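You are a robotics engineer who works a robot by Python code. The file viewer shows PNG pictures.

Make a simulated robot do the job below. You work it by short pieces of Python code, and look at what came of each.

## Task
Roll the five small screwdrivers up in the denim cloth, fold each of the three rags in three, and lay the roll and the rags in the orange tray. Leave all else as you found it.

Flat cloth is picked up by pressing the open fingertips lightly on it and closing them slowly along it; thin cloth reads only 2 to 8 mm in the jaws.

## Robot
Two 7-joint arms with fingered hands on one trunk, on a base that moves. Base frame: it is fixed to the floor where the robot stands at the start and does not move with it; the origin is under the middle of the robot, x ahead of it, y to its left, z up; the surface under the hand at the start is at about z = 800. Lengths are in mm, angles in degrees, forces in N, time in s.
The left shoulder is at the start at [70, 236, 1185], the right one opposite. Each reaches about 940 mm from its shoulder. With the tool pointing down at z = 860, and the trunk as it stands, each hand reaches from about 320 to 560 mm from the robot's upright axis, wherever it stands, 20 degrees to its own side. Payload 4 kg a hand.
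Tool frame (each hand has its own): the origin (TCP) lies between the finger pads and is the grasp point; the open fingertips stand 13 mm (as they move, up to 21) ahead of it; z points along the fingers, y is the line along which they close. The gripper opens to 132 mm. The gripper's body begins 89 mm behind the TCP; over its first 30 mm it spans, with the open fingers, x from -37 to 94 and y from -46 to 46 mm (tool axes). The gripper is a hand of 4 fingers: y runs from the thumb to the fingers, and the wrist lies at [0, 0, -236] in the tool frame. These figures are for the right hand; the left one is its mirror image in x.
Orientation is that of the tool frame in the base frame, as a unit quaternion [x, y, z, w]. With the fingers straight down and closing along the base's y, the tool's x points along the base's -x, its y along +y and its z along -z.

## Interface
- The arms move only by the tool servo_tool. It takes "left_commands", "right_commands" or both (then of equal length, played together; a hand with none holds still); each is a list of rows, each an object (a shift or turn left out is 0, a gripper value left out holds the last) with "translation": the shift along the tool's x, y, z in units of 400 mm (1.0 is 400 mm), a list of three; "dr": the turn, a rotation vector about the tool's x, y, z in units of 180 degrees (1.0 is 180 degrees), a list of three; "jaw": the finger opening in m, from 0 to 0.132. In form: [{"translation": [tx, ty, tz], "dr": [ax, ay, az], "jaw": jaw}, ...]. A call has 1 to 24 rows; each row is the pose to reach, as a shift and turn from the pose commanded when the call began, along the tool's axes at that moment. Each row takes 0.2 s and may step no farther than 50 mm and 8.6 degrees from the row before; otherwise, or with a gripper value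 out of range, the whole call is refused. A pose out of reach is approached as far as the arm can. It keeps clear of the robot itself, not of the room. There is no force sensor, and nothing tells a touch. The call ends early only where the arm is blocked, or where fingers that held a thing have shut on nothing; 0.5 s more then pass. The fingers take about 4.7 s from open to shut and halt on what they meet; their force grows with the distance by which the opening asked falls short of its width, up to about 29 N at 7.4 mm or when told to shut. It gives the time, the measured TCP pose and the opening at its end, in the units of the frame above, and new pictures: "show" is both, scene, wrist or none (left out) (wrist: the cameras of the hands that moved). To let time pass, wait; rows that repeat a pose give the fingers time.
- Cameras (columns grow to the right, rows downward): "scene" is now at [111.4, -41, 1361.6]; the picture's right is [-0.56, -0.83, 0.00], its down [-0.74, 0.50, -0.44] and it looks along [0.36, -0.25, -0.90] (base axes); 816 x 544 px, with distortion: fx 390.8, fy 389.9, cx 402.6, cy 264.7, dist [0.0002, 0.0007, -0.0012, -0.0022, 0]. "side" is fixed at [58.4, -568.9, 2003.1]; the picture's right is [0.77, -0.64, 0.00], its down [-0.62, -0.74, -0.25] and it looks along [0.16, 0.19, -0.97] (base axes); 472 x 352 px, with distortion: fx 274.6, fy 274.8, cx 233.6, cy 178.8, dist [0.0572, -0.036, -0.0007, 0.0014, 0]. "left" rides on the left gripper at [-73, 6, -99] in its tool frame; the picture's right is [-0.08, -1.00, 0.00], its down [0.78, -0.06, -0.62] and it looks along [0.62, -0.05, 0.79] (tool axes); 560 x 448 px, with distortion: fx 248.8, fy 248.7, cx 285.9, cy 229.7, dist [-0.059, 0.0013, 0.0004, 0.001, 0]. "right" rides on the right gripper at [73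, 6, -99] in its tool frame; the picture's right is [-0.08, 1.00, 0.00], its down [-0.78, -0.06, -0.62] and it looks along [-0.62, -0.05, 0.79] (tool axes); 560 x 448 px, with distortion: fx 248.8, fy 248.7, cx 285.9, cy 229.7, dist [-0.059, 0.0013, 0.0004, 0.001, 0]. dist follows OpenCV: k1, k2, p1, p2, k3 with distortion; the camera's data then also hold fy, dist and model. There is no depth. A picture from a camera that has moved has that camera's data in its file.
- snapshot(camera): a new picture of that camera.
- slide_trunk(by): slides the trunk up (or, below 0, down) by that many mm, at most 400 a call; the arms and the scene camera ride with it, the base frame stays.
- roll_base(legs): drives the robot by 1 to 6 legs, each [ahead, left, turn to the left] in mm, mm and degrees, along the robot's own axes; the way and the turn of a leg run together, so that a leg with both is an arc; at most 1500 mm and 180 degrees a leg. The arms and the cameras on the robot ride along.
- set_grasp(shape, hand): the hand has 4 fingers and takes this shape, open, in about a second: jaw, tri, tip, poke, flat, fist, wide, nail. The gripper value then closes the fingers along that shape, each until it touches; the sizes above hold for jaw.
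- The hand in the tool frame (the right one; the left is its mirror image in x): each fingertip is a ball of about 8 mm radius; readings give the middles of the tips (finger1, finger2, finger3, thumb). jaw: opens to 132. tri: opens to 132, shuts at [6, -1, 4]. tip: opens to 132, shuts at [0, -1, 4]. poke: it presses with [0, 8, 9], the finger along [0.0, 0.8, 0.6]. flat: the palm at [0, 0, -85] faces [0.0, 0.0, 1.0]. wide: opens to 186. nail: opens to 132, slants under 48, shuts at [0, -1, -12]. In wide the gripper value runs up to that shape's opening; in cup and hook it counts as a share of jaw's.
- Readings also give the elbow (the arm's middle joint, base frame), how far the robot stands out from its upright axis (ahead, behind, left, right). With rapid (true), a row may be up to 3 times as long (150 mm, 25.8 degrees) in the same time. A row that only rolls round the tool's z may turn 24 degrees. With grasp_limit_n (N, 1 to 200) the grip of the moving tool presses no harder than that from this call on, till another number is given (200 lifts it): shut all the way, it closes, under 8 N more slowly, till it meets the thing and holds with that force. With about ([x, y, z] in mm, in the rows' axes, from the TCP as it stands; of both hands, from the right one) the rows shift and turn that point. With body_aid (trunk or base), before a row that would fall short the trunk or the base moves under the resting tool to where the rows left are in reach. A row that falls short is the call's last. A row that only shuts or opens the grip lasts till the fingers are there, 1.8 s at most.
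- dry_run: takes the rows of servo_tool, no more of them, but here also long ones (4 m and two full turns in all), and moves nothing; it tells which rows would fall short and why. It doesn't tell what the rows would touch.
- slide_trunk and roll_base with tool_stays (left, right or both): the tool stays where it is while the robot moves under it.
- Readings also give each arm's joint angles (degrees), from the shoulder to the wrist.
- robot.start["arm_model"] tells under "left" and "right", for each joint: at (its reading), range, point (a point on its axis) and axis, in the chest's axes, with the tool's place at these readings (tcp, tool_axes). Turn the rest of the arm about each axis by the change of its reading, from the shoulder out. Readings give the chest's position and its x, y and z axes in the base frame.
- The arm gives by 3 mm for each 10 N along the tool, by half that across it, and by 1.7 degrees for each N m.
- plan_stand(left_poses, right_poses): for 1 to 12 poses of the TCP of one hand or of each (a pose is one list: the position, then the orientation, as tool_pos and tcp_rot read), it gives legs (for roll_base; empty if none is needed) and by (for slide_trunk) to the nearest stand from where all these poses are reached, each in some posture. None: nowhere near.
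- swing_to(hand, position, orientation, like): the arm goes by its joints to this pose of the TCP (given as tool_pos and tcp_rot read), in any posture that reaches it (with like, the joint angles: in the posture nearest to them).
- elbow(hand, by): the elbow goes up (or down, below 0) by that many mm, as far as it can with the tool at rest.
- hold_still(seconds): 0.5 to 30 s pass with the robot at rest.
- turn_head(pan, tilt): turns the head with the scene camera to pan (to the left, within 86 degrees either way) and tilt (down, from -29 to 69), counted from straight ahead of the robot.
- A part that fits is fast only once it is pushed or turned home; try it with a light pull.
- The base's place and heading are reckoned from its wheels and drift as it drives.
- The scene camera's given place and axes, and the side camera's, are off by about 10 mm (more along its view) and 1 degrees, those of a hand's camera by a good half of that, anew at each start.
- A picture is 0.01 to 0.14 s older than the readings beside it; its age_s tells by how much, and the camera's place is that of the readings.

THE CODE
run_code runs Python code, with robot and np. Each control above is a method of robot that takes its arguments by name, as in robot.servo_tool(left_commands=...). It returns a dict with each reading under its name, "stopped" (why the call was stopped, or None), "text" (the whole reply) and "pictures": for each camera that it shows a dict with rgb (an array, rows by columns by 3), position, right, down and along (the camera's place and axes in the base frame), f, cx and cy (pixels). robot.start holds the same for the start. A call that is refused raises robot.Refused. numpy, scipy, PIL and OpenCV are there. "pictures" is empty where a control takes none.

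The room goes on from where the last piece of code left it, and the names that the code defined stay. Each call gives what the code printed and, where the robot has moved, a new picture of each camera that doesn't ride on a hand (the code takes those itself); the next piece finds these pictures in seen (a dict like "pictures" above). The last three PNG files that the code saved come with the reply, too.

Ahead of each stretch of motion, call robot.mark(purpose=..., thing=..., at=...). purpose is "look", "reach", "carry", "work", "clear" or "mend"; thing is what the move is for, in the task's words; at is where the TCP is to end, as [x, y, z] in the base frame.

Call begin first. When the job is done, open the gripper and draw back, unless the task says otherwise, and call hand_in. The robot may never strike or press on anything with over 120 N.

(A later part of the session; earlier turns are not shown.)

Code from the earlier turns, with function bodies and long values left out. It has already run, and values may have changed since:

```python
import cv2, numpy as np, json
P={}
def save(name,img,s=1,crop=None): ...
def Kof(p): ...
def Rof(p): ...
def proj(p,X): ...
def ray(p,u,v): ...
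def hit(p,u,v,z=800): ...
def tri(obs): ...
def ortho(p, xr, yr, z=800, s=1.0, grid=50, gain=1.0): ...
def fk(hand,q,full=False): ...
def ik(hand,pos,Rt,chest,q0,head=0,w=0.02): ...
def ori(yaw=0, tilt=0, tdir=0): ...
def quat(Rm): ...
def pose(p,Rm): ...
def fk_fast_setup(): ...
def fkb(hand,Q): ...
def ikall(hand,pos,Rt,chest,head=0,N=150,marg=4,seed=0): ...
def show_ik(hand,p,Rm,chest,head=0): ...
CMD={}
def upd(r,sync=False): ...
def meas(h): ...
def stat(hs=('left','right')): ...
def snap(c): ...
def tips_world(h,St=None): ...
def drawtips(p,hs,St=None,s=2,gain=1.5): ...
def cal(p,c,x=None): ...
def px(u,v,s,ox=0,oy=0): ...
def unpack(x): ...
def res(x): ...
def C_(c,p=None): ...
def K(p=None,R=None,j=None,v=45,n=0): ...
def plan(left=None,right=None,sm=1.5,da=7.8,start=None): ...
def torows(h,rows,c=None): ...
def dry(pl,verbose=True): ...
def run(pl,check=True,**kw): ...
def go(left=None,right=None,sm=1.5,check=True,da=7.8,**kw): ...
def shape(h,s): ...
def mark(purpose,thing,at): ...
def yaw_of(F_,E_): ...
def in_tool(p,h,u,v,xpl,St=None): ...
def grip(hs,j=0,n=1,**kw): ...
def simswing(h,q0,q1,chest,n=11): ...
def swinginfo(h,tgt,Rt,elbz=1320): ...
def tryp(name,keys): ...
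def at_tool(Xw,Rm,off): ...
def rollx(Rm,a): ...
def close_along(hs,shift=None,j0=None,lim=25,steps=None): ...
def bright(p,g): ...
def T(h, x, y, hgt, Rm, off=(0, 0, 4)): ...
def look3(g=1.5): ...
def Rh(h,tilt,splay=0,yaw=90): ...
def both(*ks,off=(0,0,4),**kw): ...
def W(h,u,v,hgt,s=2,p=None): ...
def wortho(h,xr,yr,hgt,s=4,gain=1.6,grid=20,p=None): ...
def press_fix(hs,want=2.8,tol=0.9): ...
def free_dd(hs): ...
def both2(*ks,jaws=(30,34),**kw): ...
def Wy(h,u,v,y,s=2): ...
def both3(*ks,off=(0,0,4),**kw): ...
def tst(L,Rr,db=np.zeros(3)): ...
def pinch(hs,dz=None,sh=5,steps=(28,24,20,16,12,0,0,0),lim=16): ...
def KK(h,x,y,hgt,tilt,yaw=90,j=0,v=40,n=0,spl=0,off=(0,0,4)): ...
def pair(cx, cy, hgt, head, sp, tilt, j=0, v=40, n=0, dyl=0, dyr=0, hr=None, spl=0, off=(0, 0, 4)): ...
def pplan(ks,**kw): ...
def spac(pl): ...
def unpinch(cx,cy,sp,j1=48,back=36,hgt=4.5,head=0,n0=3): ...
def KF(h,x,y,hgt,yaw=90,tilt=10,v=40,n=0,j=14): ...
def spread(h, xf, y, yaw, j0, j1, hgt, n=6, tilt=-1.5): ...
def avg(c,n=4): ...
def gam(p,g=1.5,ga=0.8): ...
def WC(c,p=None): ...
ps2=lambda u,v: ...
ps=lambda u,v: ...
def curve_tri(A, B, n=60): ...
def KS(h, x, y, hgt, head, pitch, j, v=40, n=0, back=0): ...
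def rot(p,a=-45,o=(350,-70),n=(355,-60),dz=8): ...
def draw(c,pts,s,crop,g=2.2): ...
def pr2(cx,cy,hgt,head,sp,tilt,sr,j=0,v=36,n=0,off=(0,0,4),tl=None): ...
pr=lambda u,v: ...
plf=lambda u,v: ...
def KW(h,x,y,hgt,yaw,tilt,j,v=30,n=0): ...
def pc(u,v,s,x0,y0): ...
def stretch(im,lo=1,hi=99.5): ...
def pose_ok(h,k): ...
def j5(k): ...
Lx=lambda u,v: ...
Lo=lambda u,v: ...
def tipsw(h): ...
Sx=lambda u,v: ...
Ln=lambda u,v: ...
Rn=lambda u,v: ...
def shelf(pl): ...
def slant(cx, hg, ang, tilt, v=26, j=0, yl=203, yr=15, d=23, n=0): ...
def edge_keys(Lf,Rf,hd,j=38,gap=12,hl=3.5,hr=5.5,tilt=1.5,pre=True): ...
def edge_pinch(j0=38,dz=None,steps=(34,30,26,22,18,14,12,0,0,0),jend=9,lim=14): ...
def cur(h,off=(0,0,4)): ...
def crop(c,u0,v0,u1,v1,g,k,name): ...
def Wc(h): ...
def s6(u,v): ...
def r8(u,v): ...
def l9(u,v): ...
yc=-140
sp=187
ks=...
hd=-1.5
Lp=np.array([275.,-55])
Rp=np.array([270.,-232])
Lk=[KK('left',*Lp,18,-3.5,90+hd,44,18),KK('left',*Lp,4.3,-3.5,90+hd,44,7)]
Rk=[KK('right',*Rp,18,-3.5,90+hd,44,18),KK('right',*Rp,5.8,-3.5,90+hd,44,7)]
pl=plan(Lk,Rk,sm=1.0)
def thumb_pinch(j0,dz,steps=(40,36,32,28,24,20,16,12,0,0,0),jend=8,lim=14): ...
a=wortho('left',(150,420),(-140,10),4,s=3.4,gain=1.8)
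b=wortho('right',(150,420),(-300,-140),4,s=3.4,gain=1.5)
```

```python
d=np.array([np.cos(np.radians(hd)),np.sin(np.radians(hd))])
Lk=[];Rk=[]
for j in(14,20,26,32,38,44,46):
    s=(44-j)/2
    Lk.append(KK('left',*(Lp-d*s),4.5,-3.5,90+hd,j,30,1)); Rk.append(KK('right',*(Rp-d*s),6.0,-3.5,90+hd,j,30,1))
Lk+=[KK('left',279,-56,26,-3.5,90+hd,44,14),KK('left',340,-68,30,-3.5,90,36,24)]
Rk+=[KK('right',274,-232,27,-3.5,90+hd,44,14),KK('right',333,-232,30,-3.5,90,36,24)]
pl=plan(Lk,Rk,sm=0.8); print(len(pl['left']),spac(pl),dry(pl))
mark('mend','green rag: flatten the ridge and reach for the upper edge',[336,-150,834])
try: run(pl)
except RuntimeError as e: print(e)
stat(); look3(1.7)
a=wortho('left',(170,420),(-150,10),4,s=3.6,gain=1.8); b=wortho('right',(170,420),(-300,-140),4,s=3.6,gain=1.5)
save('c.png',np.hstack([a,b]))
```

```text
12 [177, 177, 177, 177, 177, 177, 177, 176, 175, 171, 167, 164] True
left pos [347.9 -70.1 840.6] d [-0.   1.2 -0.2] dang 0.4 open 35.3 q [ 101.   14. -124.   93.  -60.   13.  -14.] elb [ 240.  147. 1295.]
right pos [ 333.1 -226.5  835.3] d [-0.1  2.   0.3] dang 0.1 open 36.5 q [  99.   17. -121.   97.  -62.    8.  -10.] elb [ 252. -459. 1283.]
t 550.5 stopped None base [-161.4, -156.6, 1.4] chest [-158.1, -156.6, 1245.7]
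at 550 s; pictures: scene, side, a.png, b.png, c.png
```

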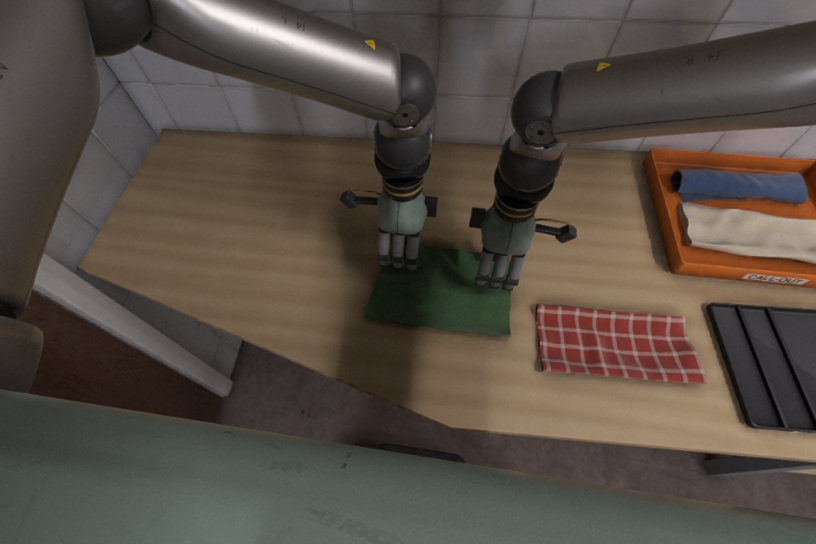

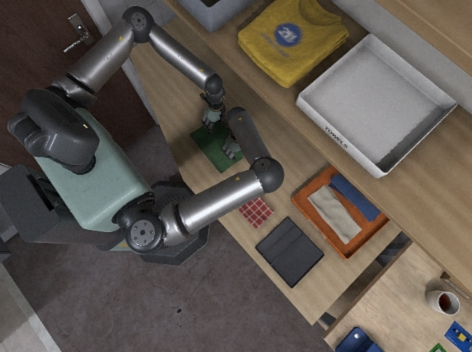

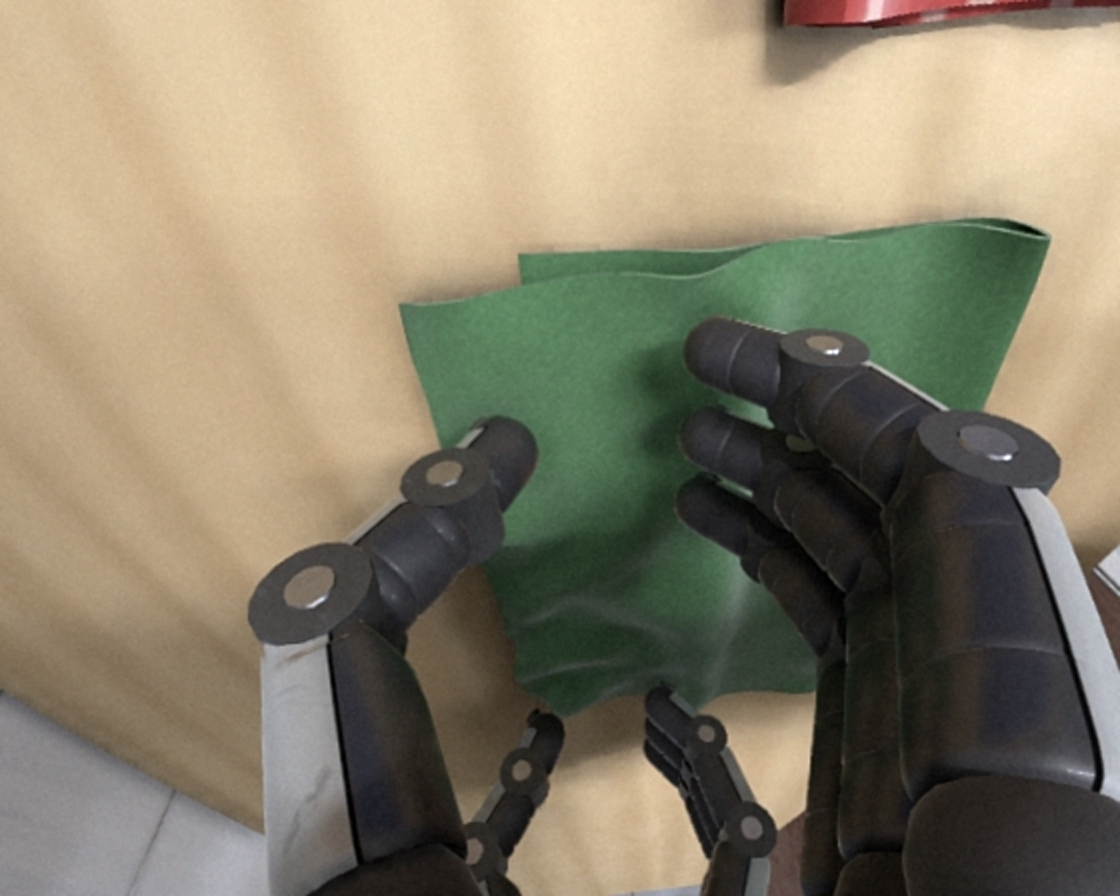

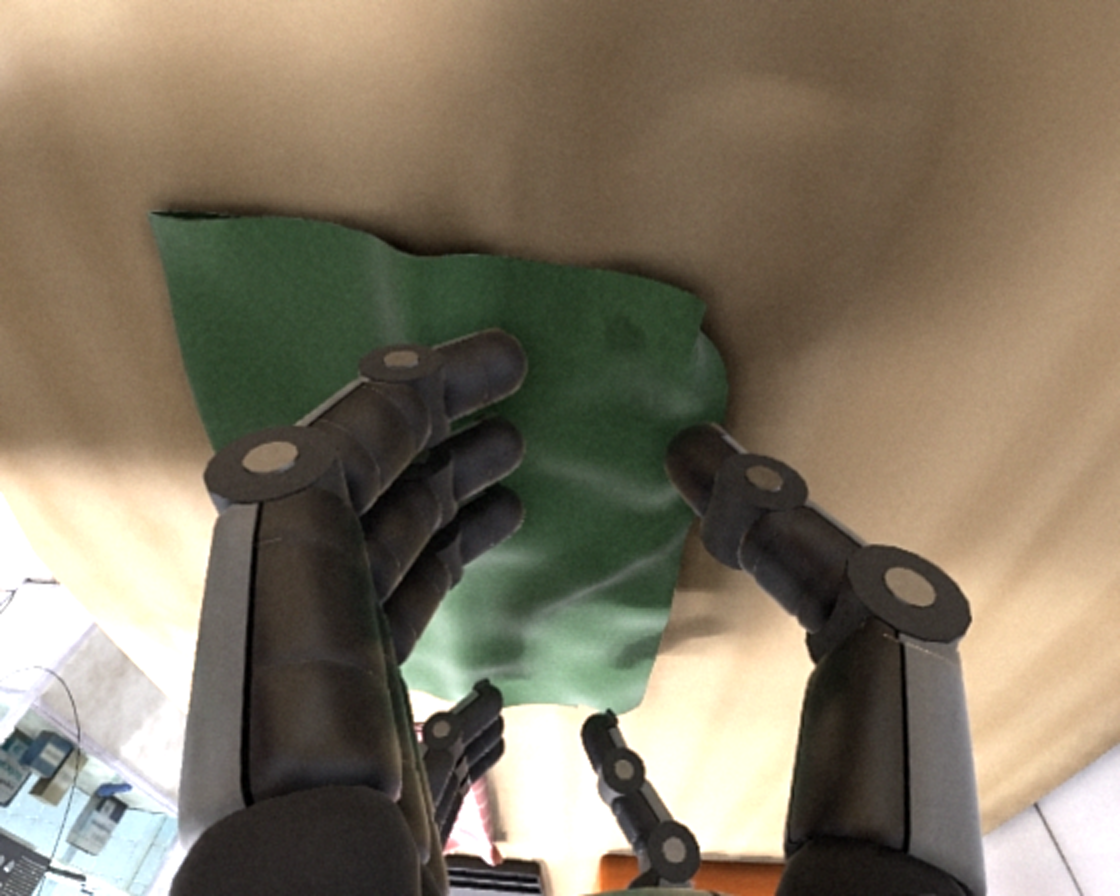

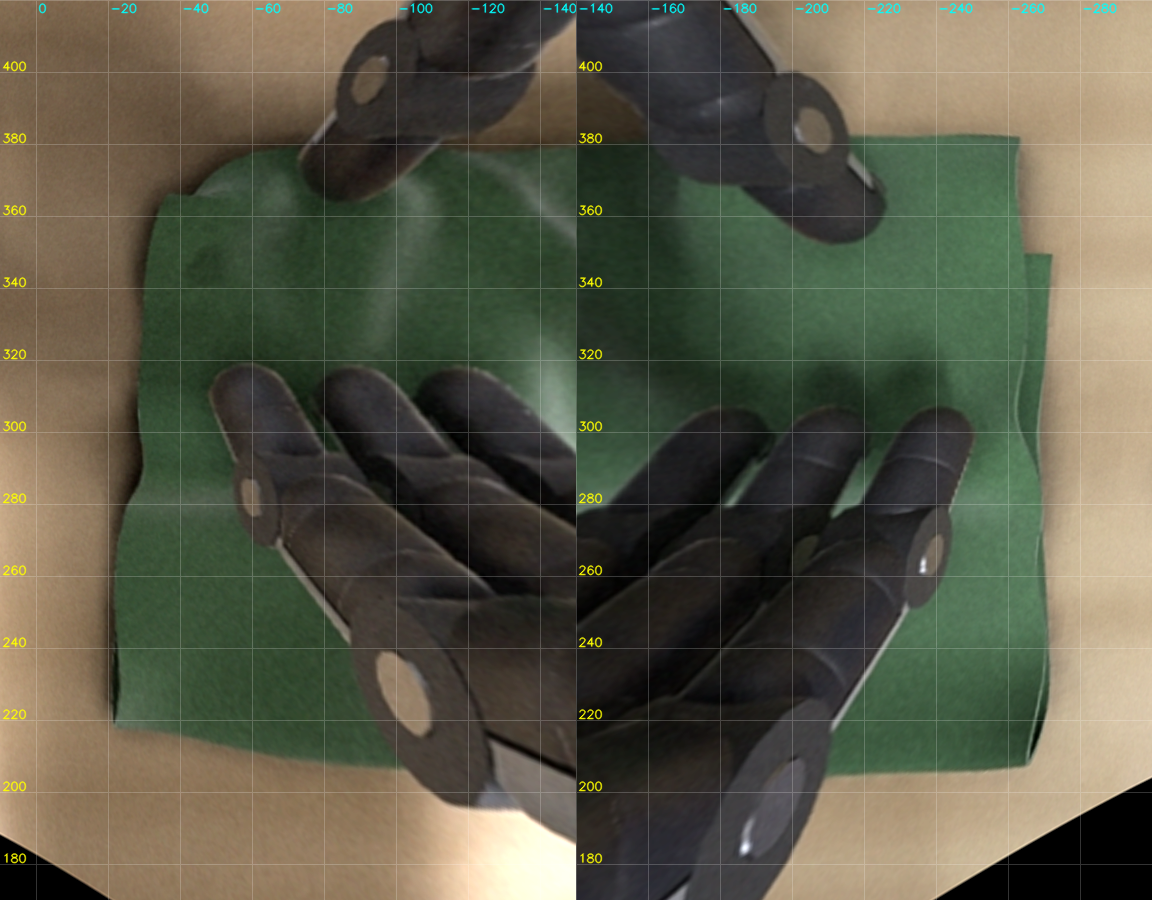

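```python
hd=0.5
Lp=np.array([351.,-64]); Rp=np.array([353.,-236])
Lk=[KK('left',*Lp,17,-6,90+hd,35,18),KK('left',*Lp,3.0,-6,90+hd,35,7)]
Rk=[KK('right',*Rp,17,-6,90+hd,36,18),KK('right',*Rp,4.6,-6,90+hd,36,7)]
pl=plan(Lk,Rk,sm=1.0); print(len(pl['left']),spac(pl),dry(pl))
mark('mend','green rag: pinch the upper edge',[338,-150,809])
try:
    run(pl); print(tipsw('left').round(),tipsw('right').round())
    thumb_pinch(36,{'left':0.2,'right':0.7},steps=(32,28,24,20,16,12,0,0,0))
except RuntimeError as e: print(e)
stat(); look3(1.7)
a=wortho('left',(170,420),(-150,10),4,s=3.6,gain=1.8); b=wortho('right',(170,420),(-300,-140),4,s=3.6,gain=1.5)
save('c.png',np.hstack([a,b]))
```

```text
5 [166, 171, 172, 172, 172] True
[[326. -40. 813.]
 [326. -64. 812.]
 [327. -86. 812.]
 [378. -63. 810.]] [[ 328. -257.  815.]
 [ 328. -235.  815.]
 [ 328. -211.  815.]
 [ 380. -234.  813.]]
left pos [345.2 -66.1 814.5] d [0.1 1.3 0.5] dang 0.1 open 7.2 q [  98.   13. -126.   90.  -58.   14.  -15.] elb [ 243.  141. 1278.]
right pos [ 339.7 -231.2  811.9] d [0.3 1.4 1.6] dang 0.3 open 9.5 q [  96.   16. -122.   92.  -61.   10.  -14.] elb [ 255. -453. 1266.]
t 554.3 stopped None base [-161.4, -156.6, 1.4] chest [-158.3, -156.6, 1246.1]
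at 554 s; pictures: scene, side, a.png, b.png, c.png
```

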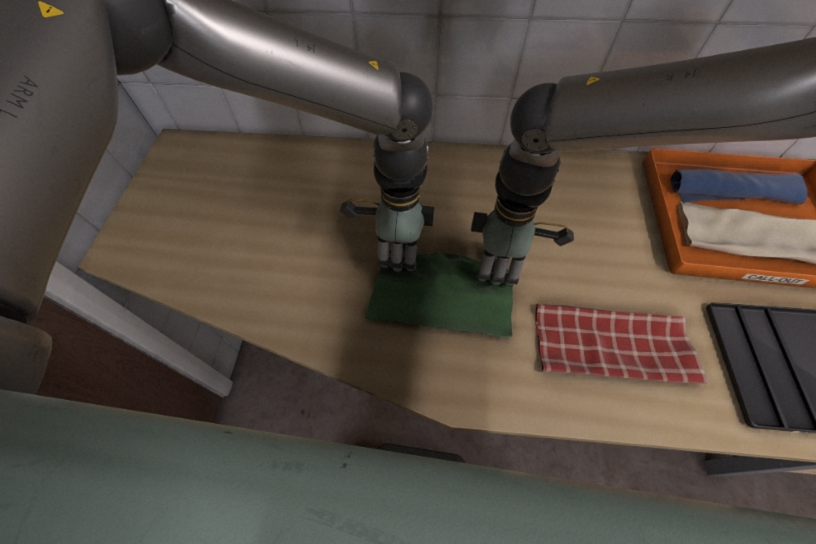

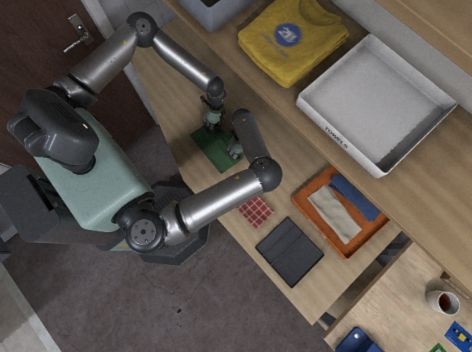

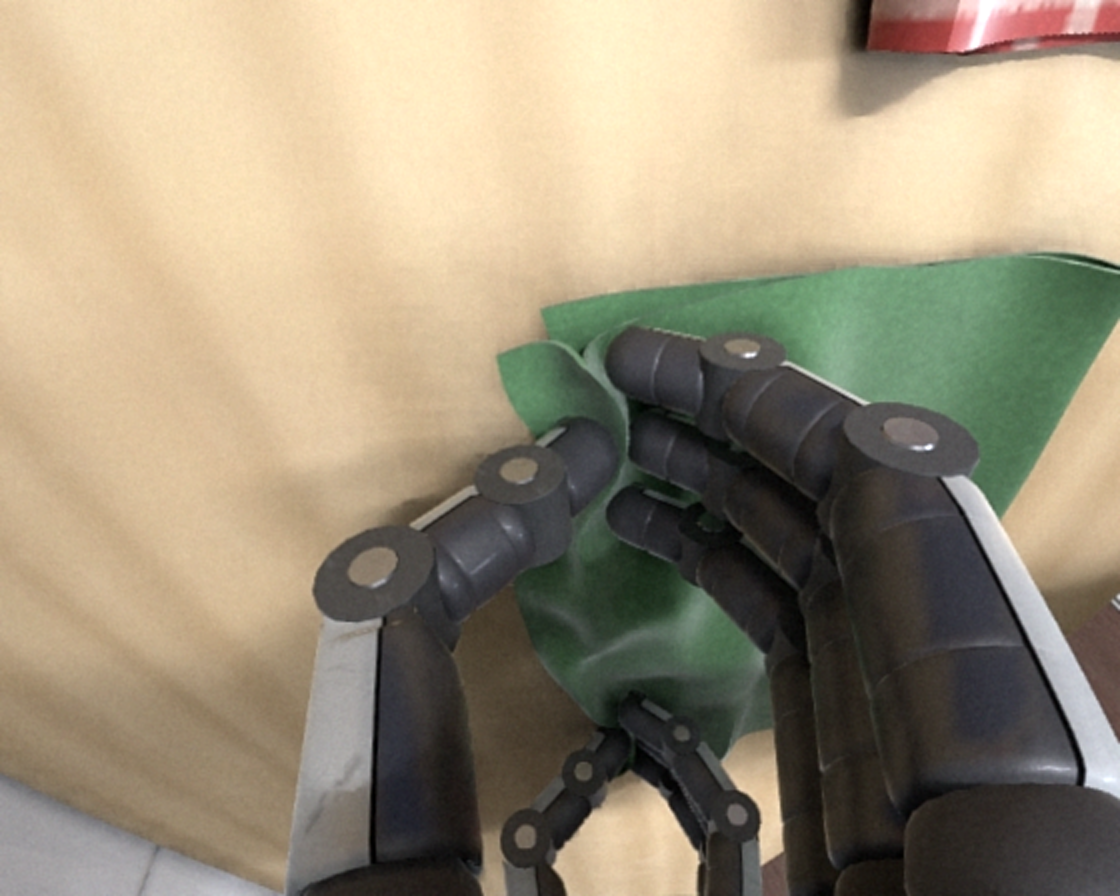

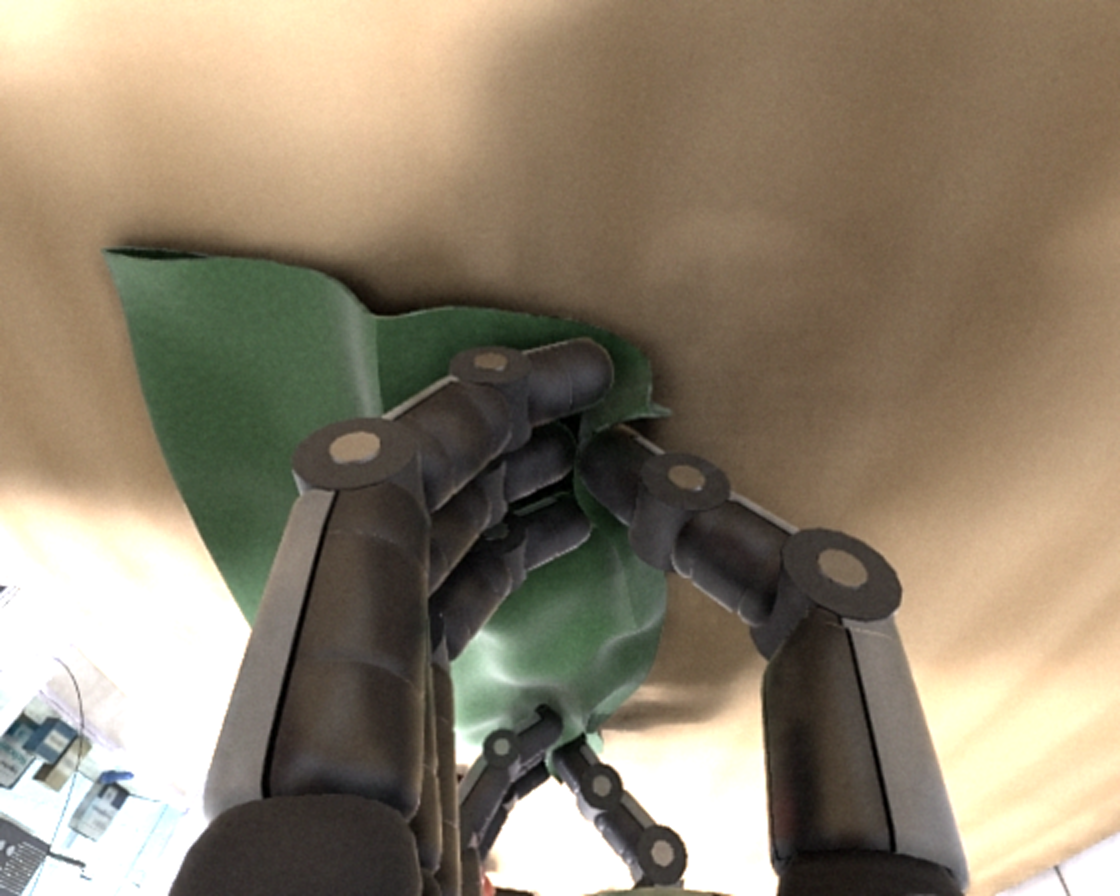

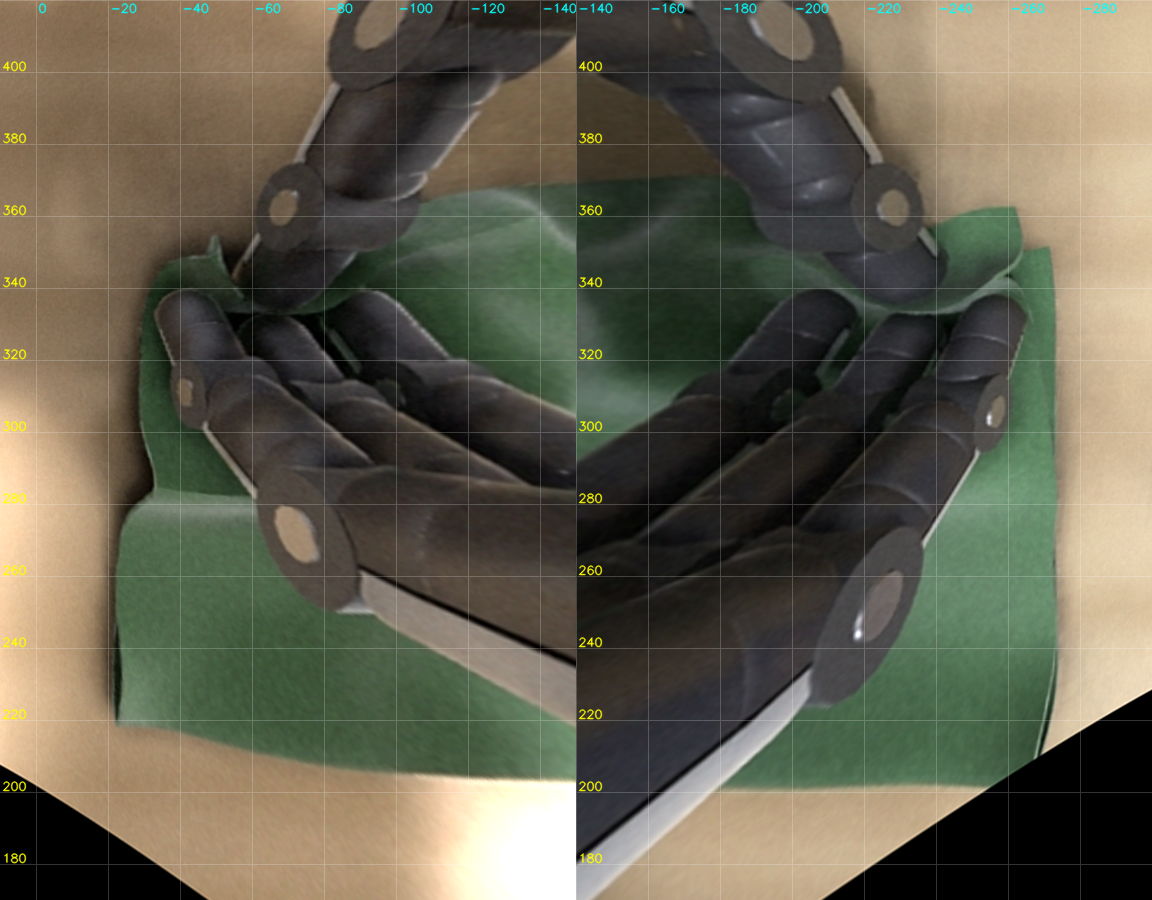

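```python
a,b=cur('left'),cur('right'); c=(a+b)/2; sp=np.linalg.norm((a-b)[:2]); print(a.round(1),b.round(1),sp)
ks=[pair(c[0]-3,c[1],28,hd,sp+1,-4,0,12),pair(c[0]-35,c[1],110,hd,sp+5,0,0,24)]
pl=pplan(ks,sm=1.2); print(len(pl['left']),shelf(pl),dry(pl))
mark('mend','green rag: let it hang out',[c[0]-35,c[1],914])
try: run(pl)
except RuntimeError as e: print(e)
stat(); look3(1.7)
save('c.png',bright(P['scene'],2.2),4,crop=(320,170,570,370))
```

```text
[337.  -64.1   3.2] [ 339.  -236.1    5.3] 172.01162751395617
7 {'left': 58, 'right': 65} True
left pos [309.4 -63.5 920.7] d [-0.5  1.4 -0.1] dang 0.2 open 0.8 q [ 111.   20. -119.  110.  -63.   11.   -4.] elb [ 218.  183. 1353.]
right pos [ 304.  -233.7  915.1] d [0.2 1.4 0.1] dang 0.1 open 2.3 q [ 108.   23. -116.  112.  -67.    8.   -2.] elb [ 235. -490. 1335.]
t 556.2 stopped None base [-161.4, -156.6, 1.4] chest [-158.4, -156.4, 1247.6]
at 556 s; pictures: scene, side, a.png, b.png, c.png
```

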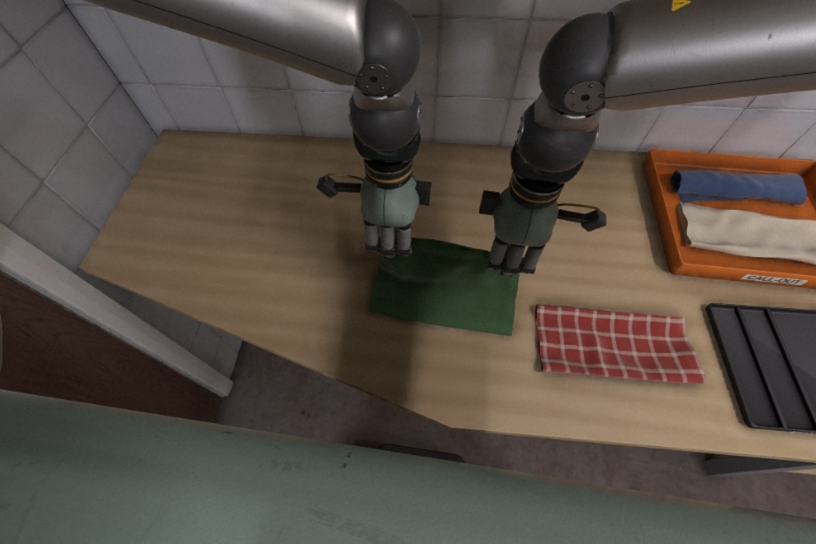

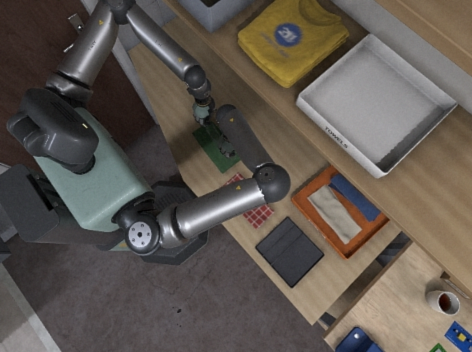

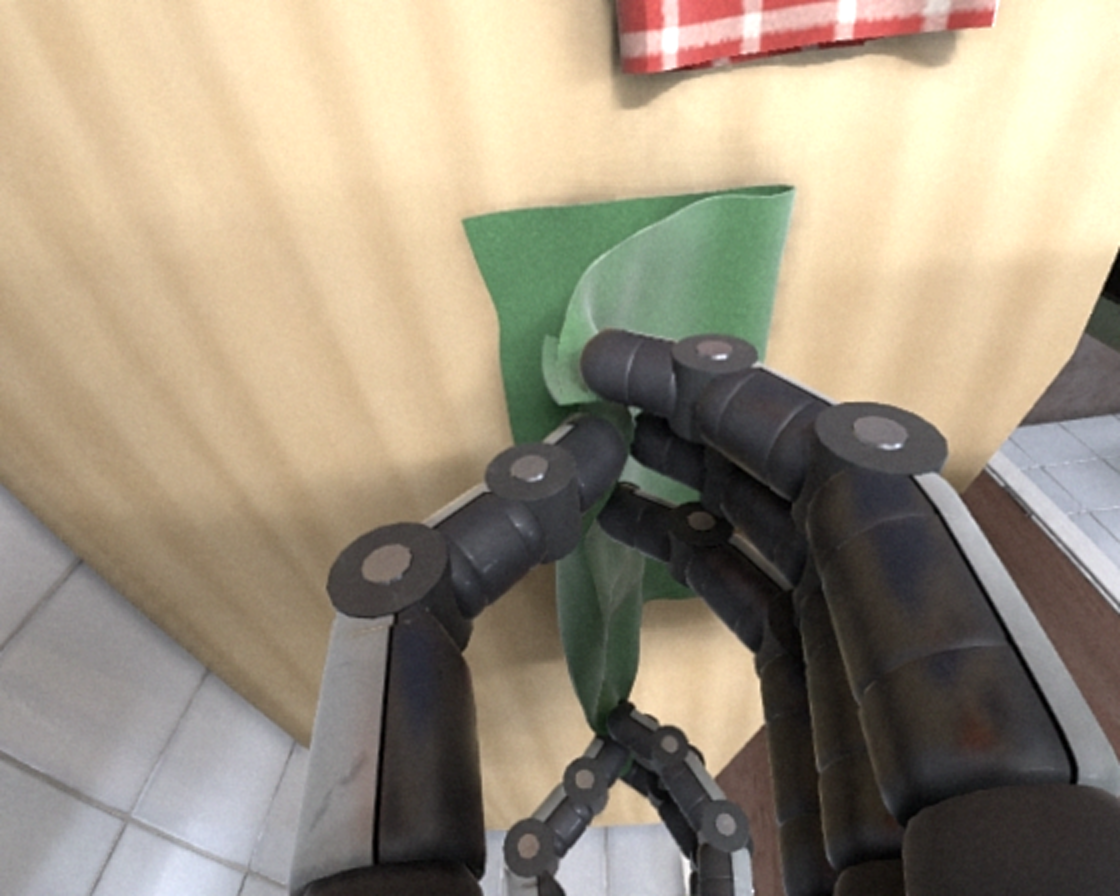

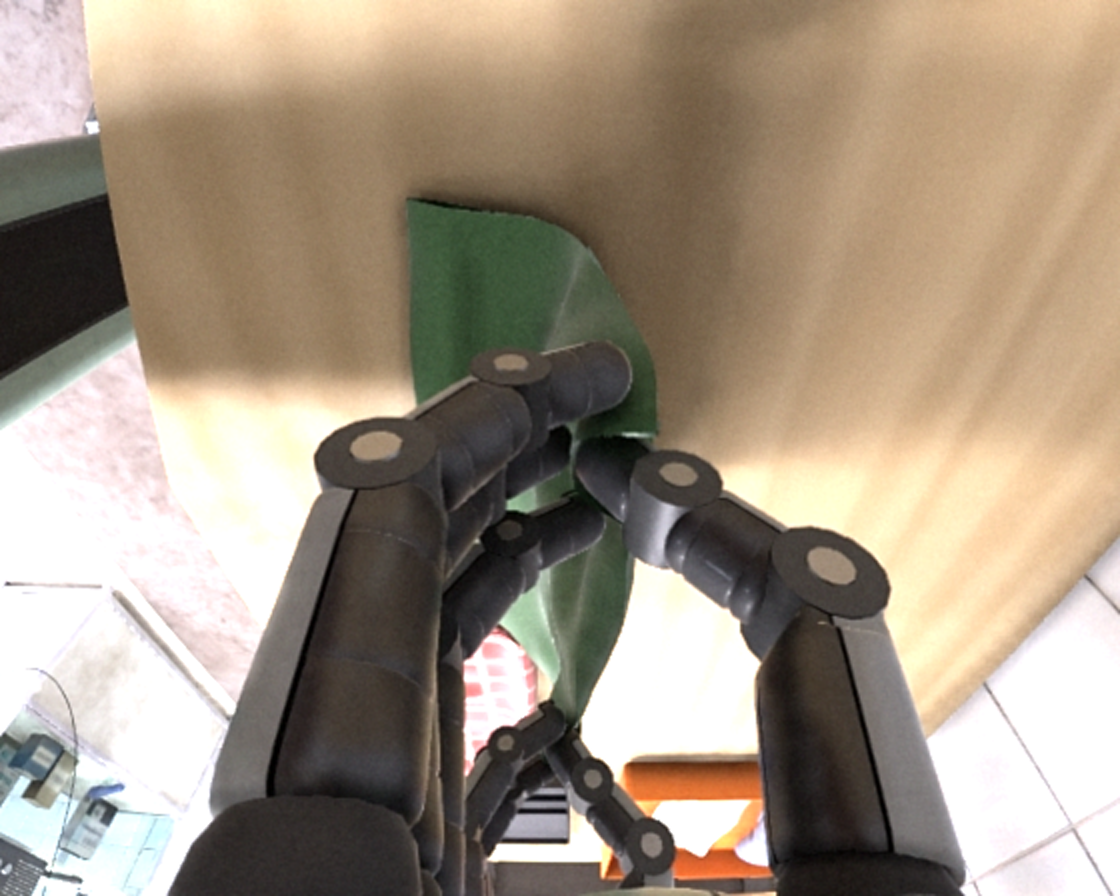

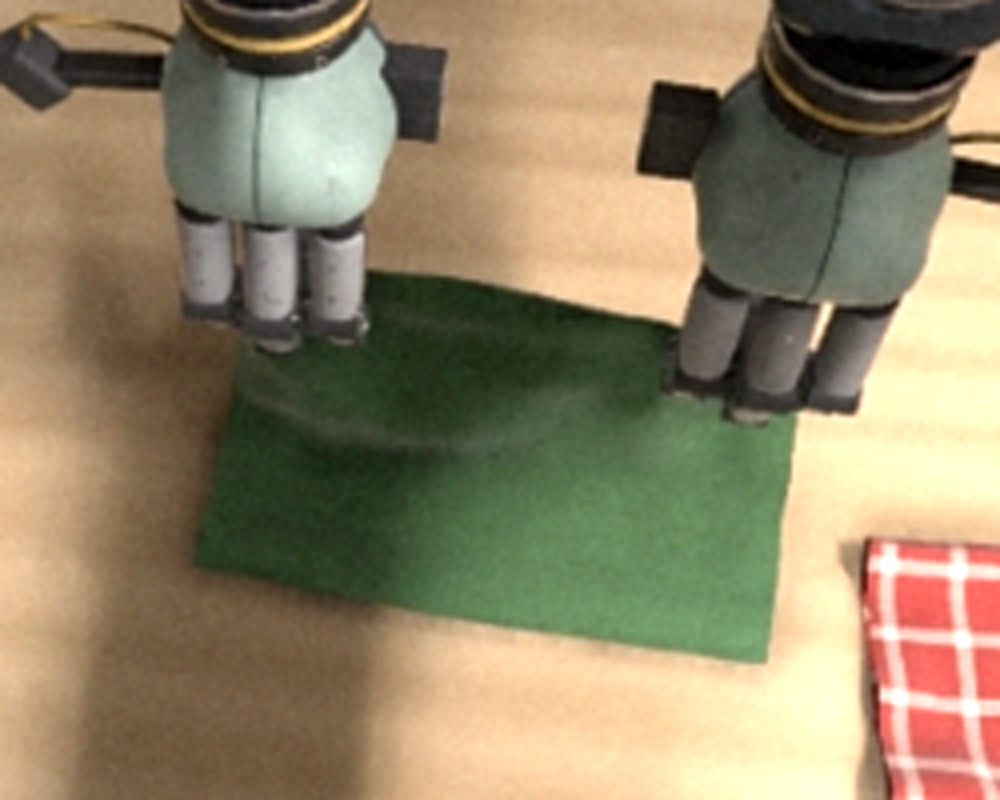

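```python
avg('left',4); avg('right',4)
crop('left',195,90,345,240,2.0,7,'b.png'); crop('right',220,190,370,380,2.0,6,'a.png')
a=wortho('left',(170,420),(-150,10),2,s=3.6,gain=1.8); b=wortho('right',(170,420),(-300,-20),2,s=3.6,gain=1.5)
save('c.png',np.hstack([a,b]))
```

```text
at 556 s; pictures: b.png, a.png, c.png
```

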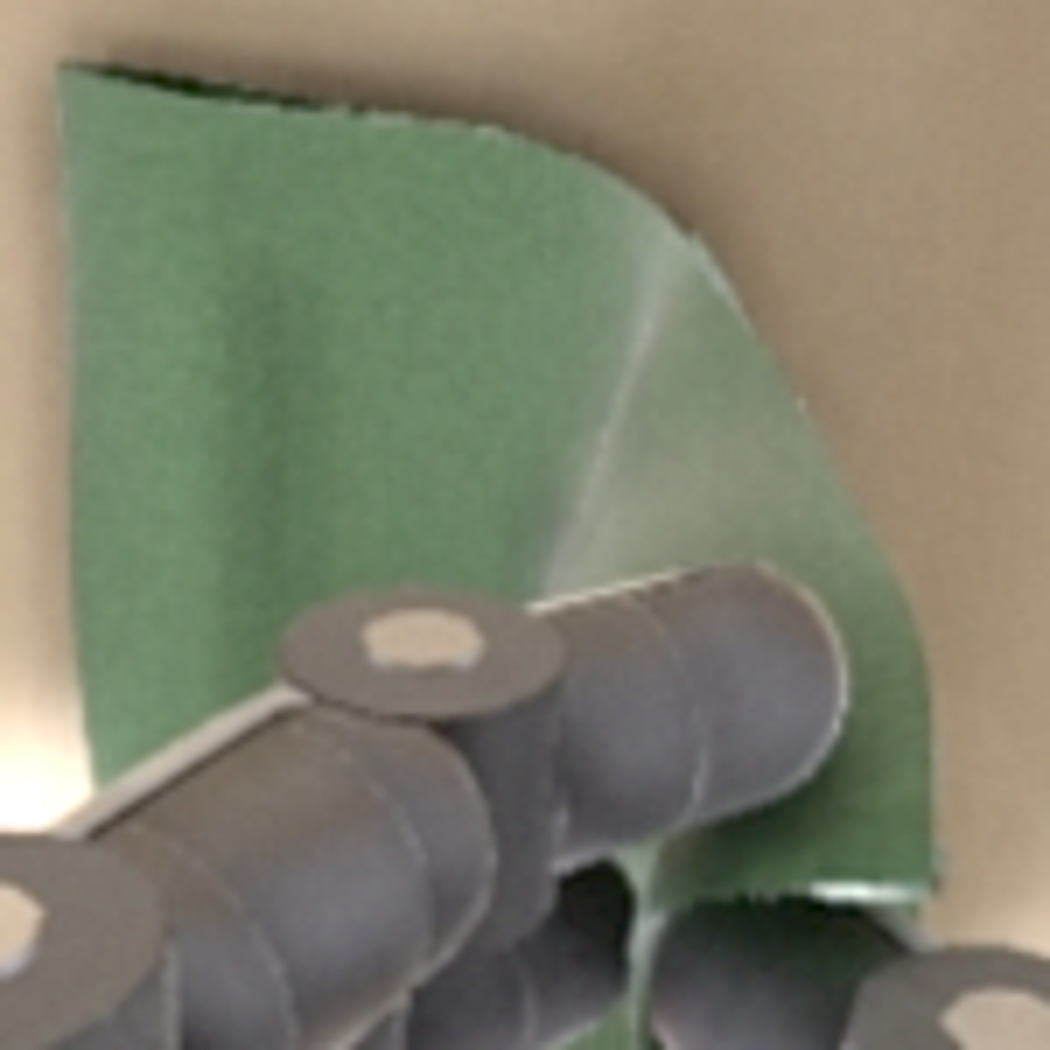

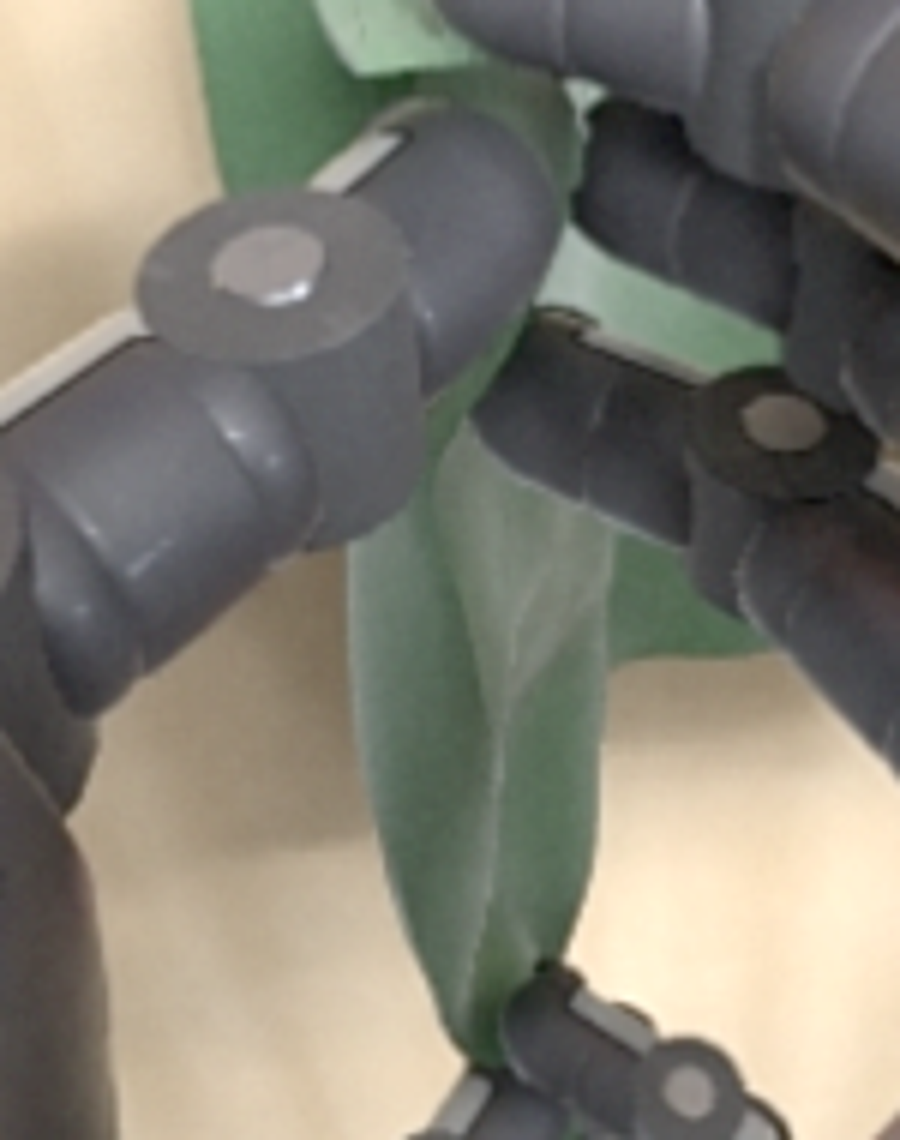

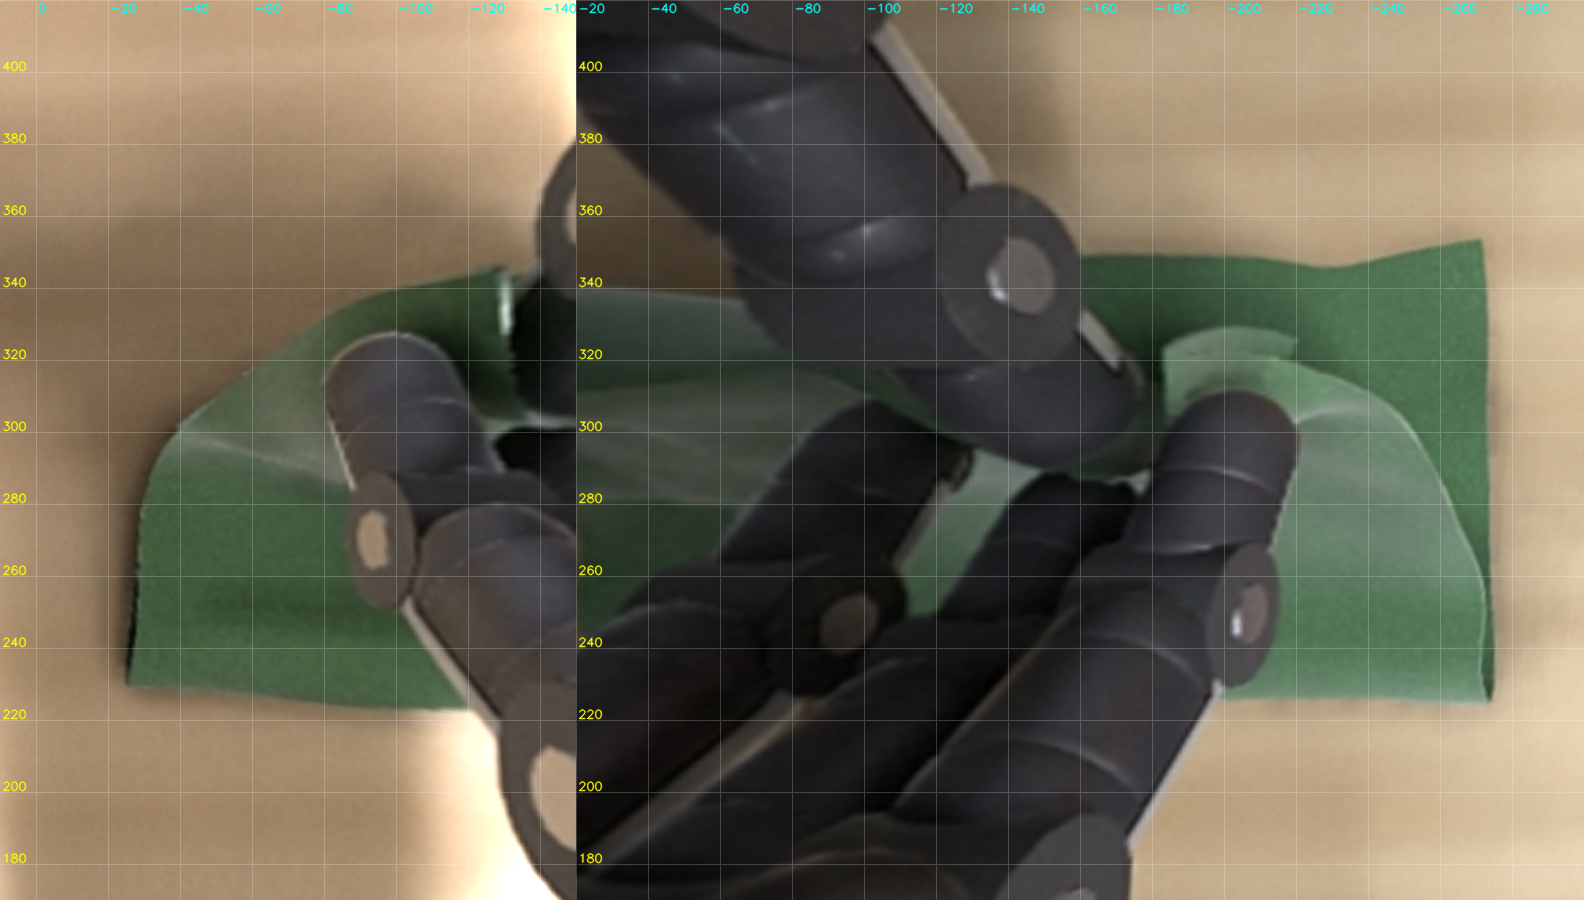

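```python
for xx,tl in((200,8),(215,10)):
    ks=[pair(262,-150,205,hd,sp+7,6,0,28),pair(xx,-150,308,hd,sp+8,tl,0,26)]
    pl=pplan(ks,sm=1.2); ok=dry(pl); print(xx,len(pl['left']),shelf(pl),ok)
    if ok: break
mark('mend','green rag: let it hang out',[xx,-150,1112])
try: run(pl)
except RuntimeError as e: print(e)
stat(); look3(1.7)
save('c.png',bright(P['scene'],2.2),3,crop=(280,100,640,400))
```

```text
200 10 {'left': 35, 'right': 43} True
left pos [ 206.5  -61.5 1118.6] d [ 0.2  1.8 -0.2] dang 0.3 open 0.4 q [ 139.   28. -102.  134.  -69.   31.   17.] elb [ 113.  222. 1485.]
right pos [ 200.1 -234.6 1112.8] d [-0.1  1.9 -0.2] dang 0.2 open 0.8 q [ 139.   28. -101.  137.  -69.   30.   21.] elb [ 132. -522. 1483.]
t 558.8 stopped None base [-161.4, -156.6, 1.4] chest [-159.9, -156.4, 1246.9]
at 561 s; pictures: scene, side, a.png, b.png, c.png
```

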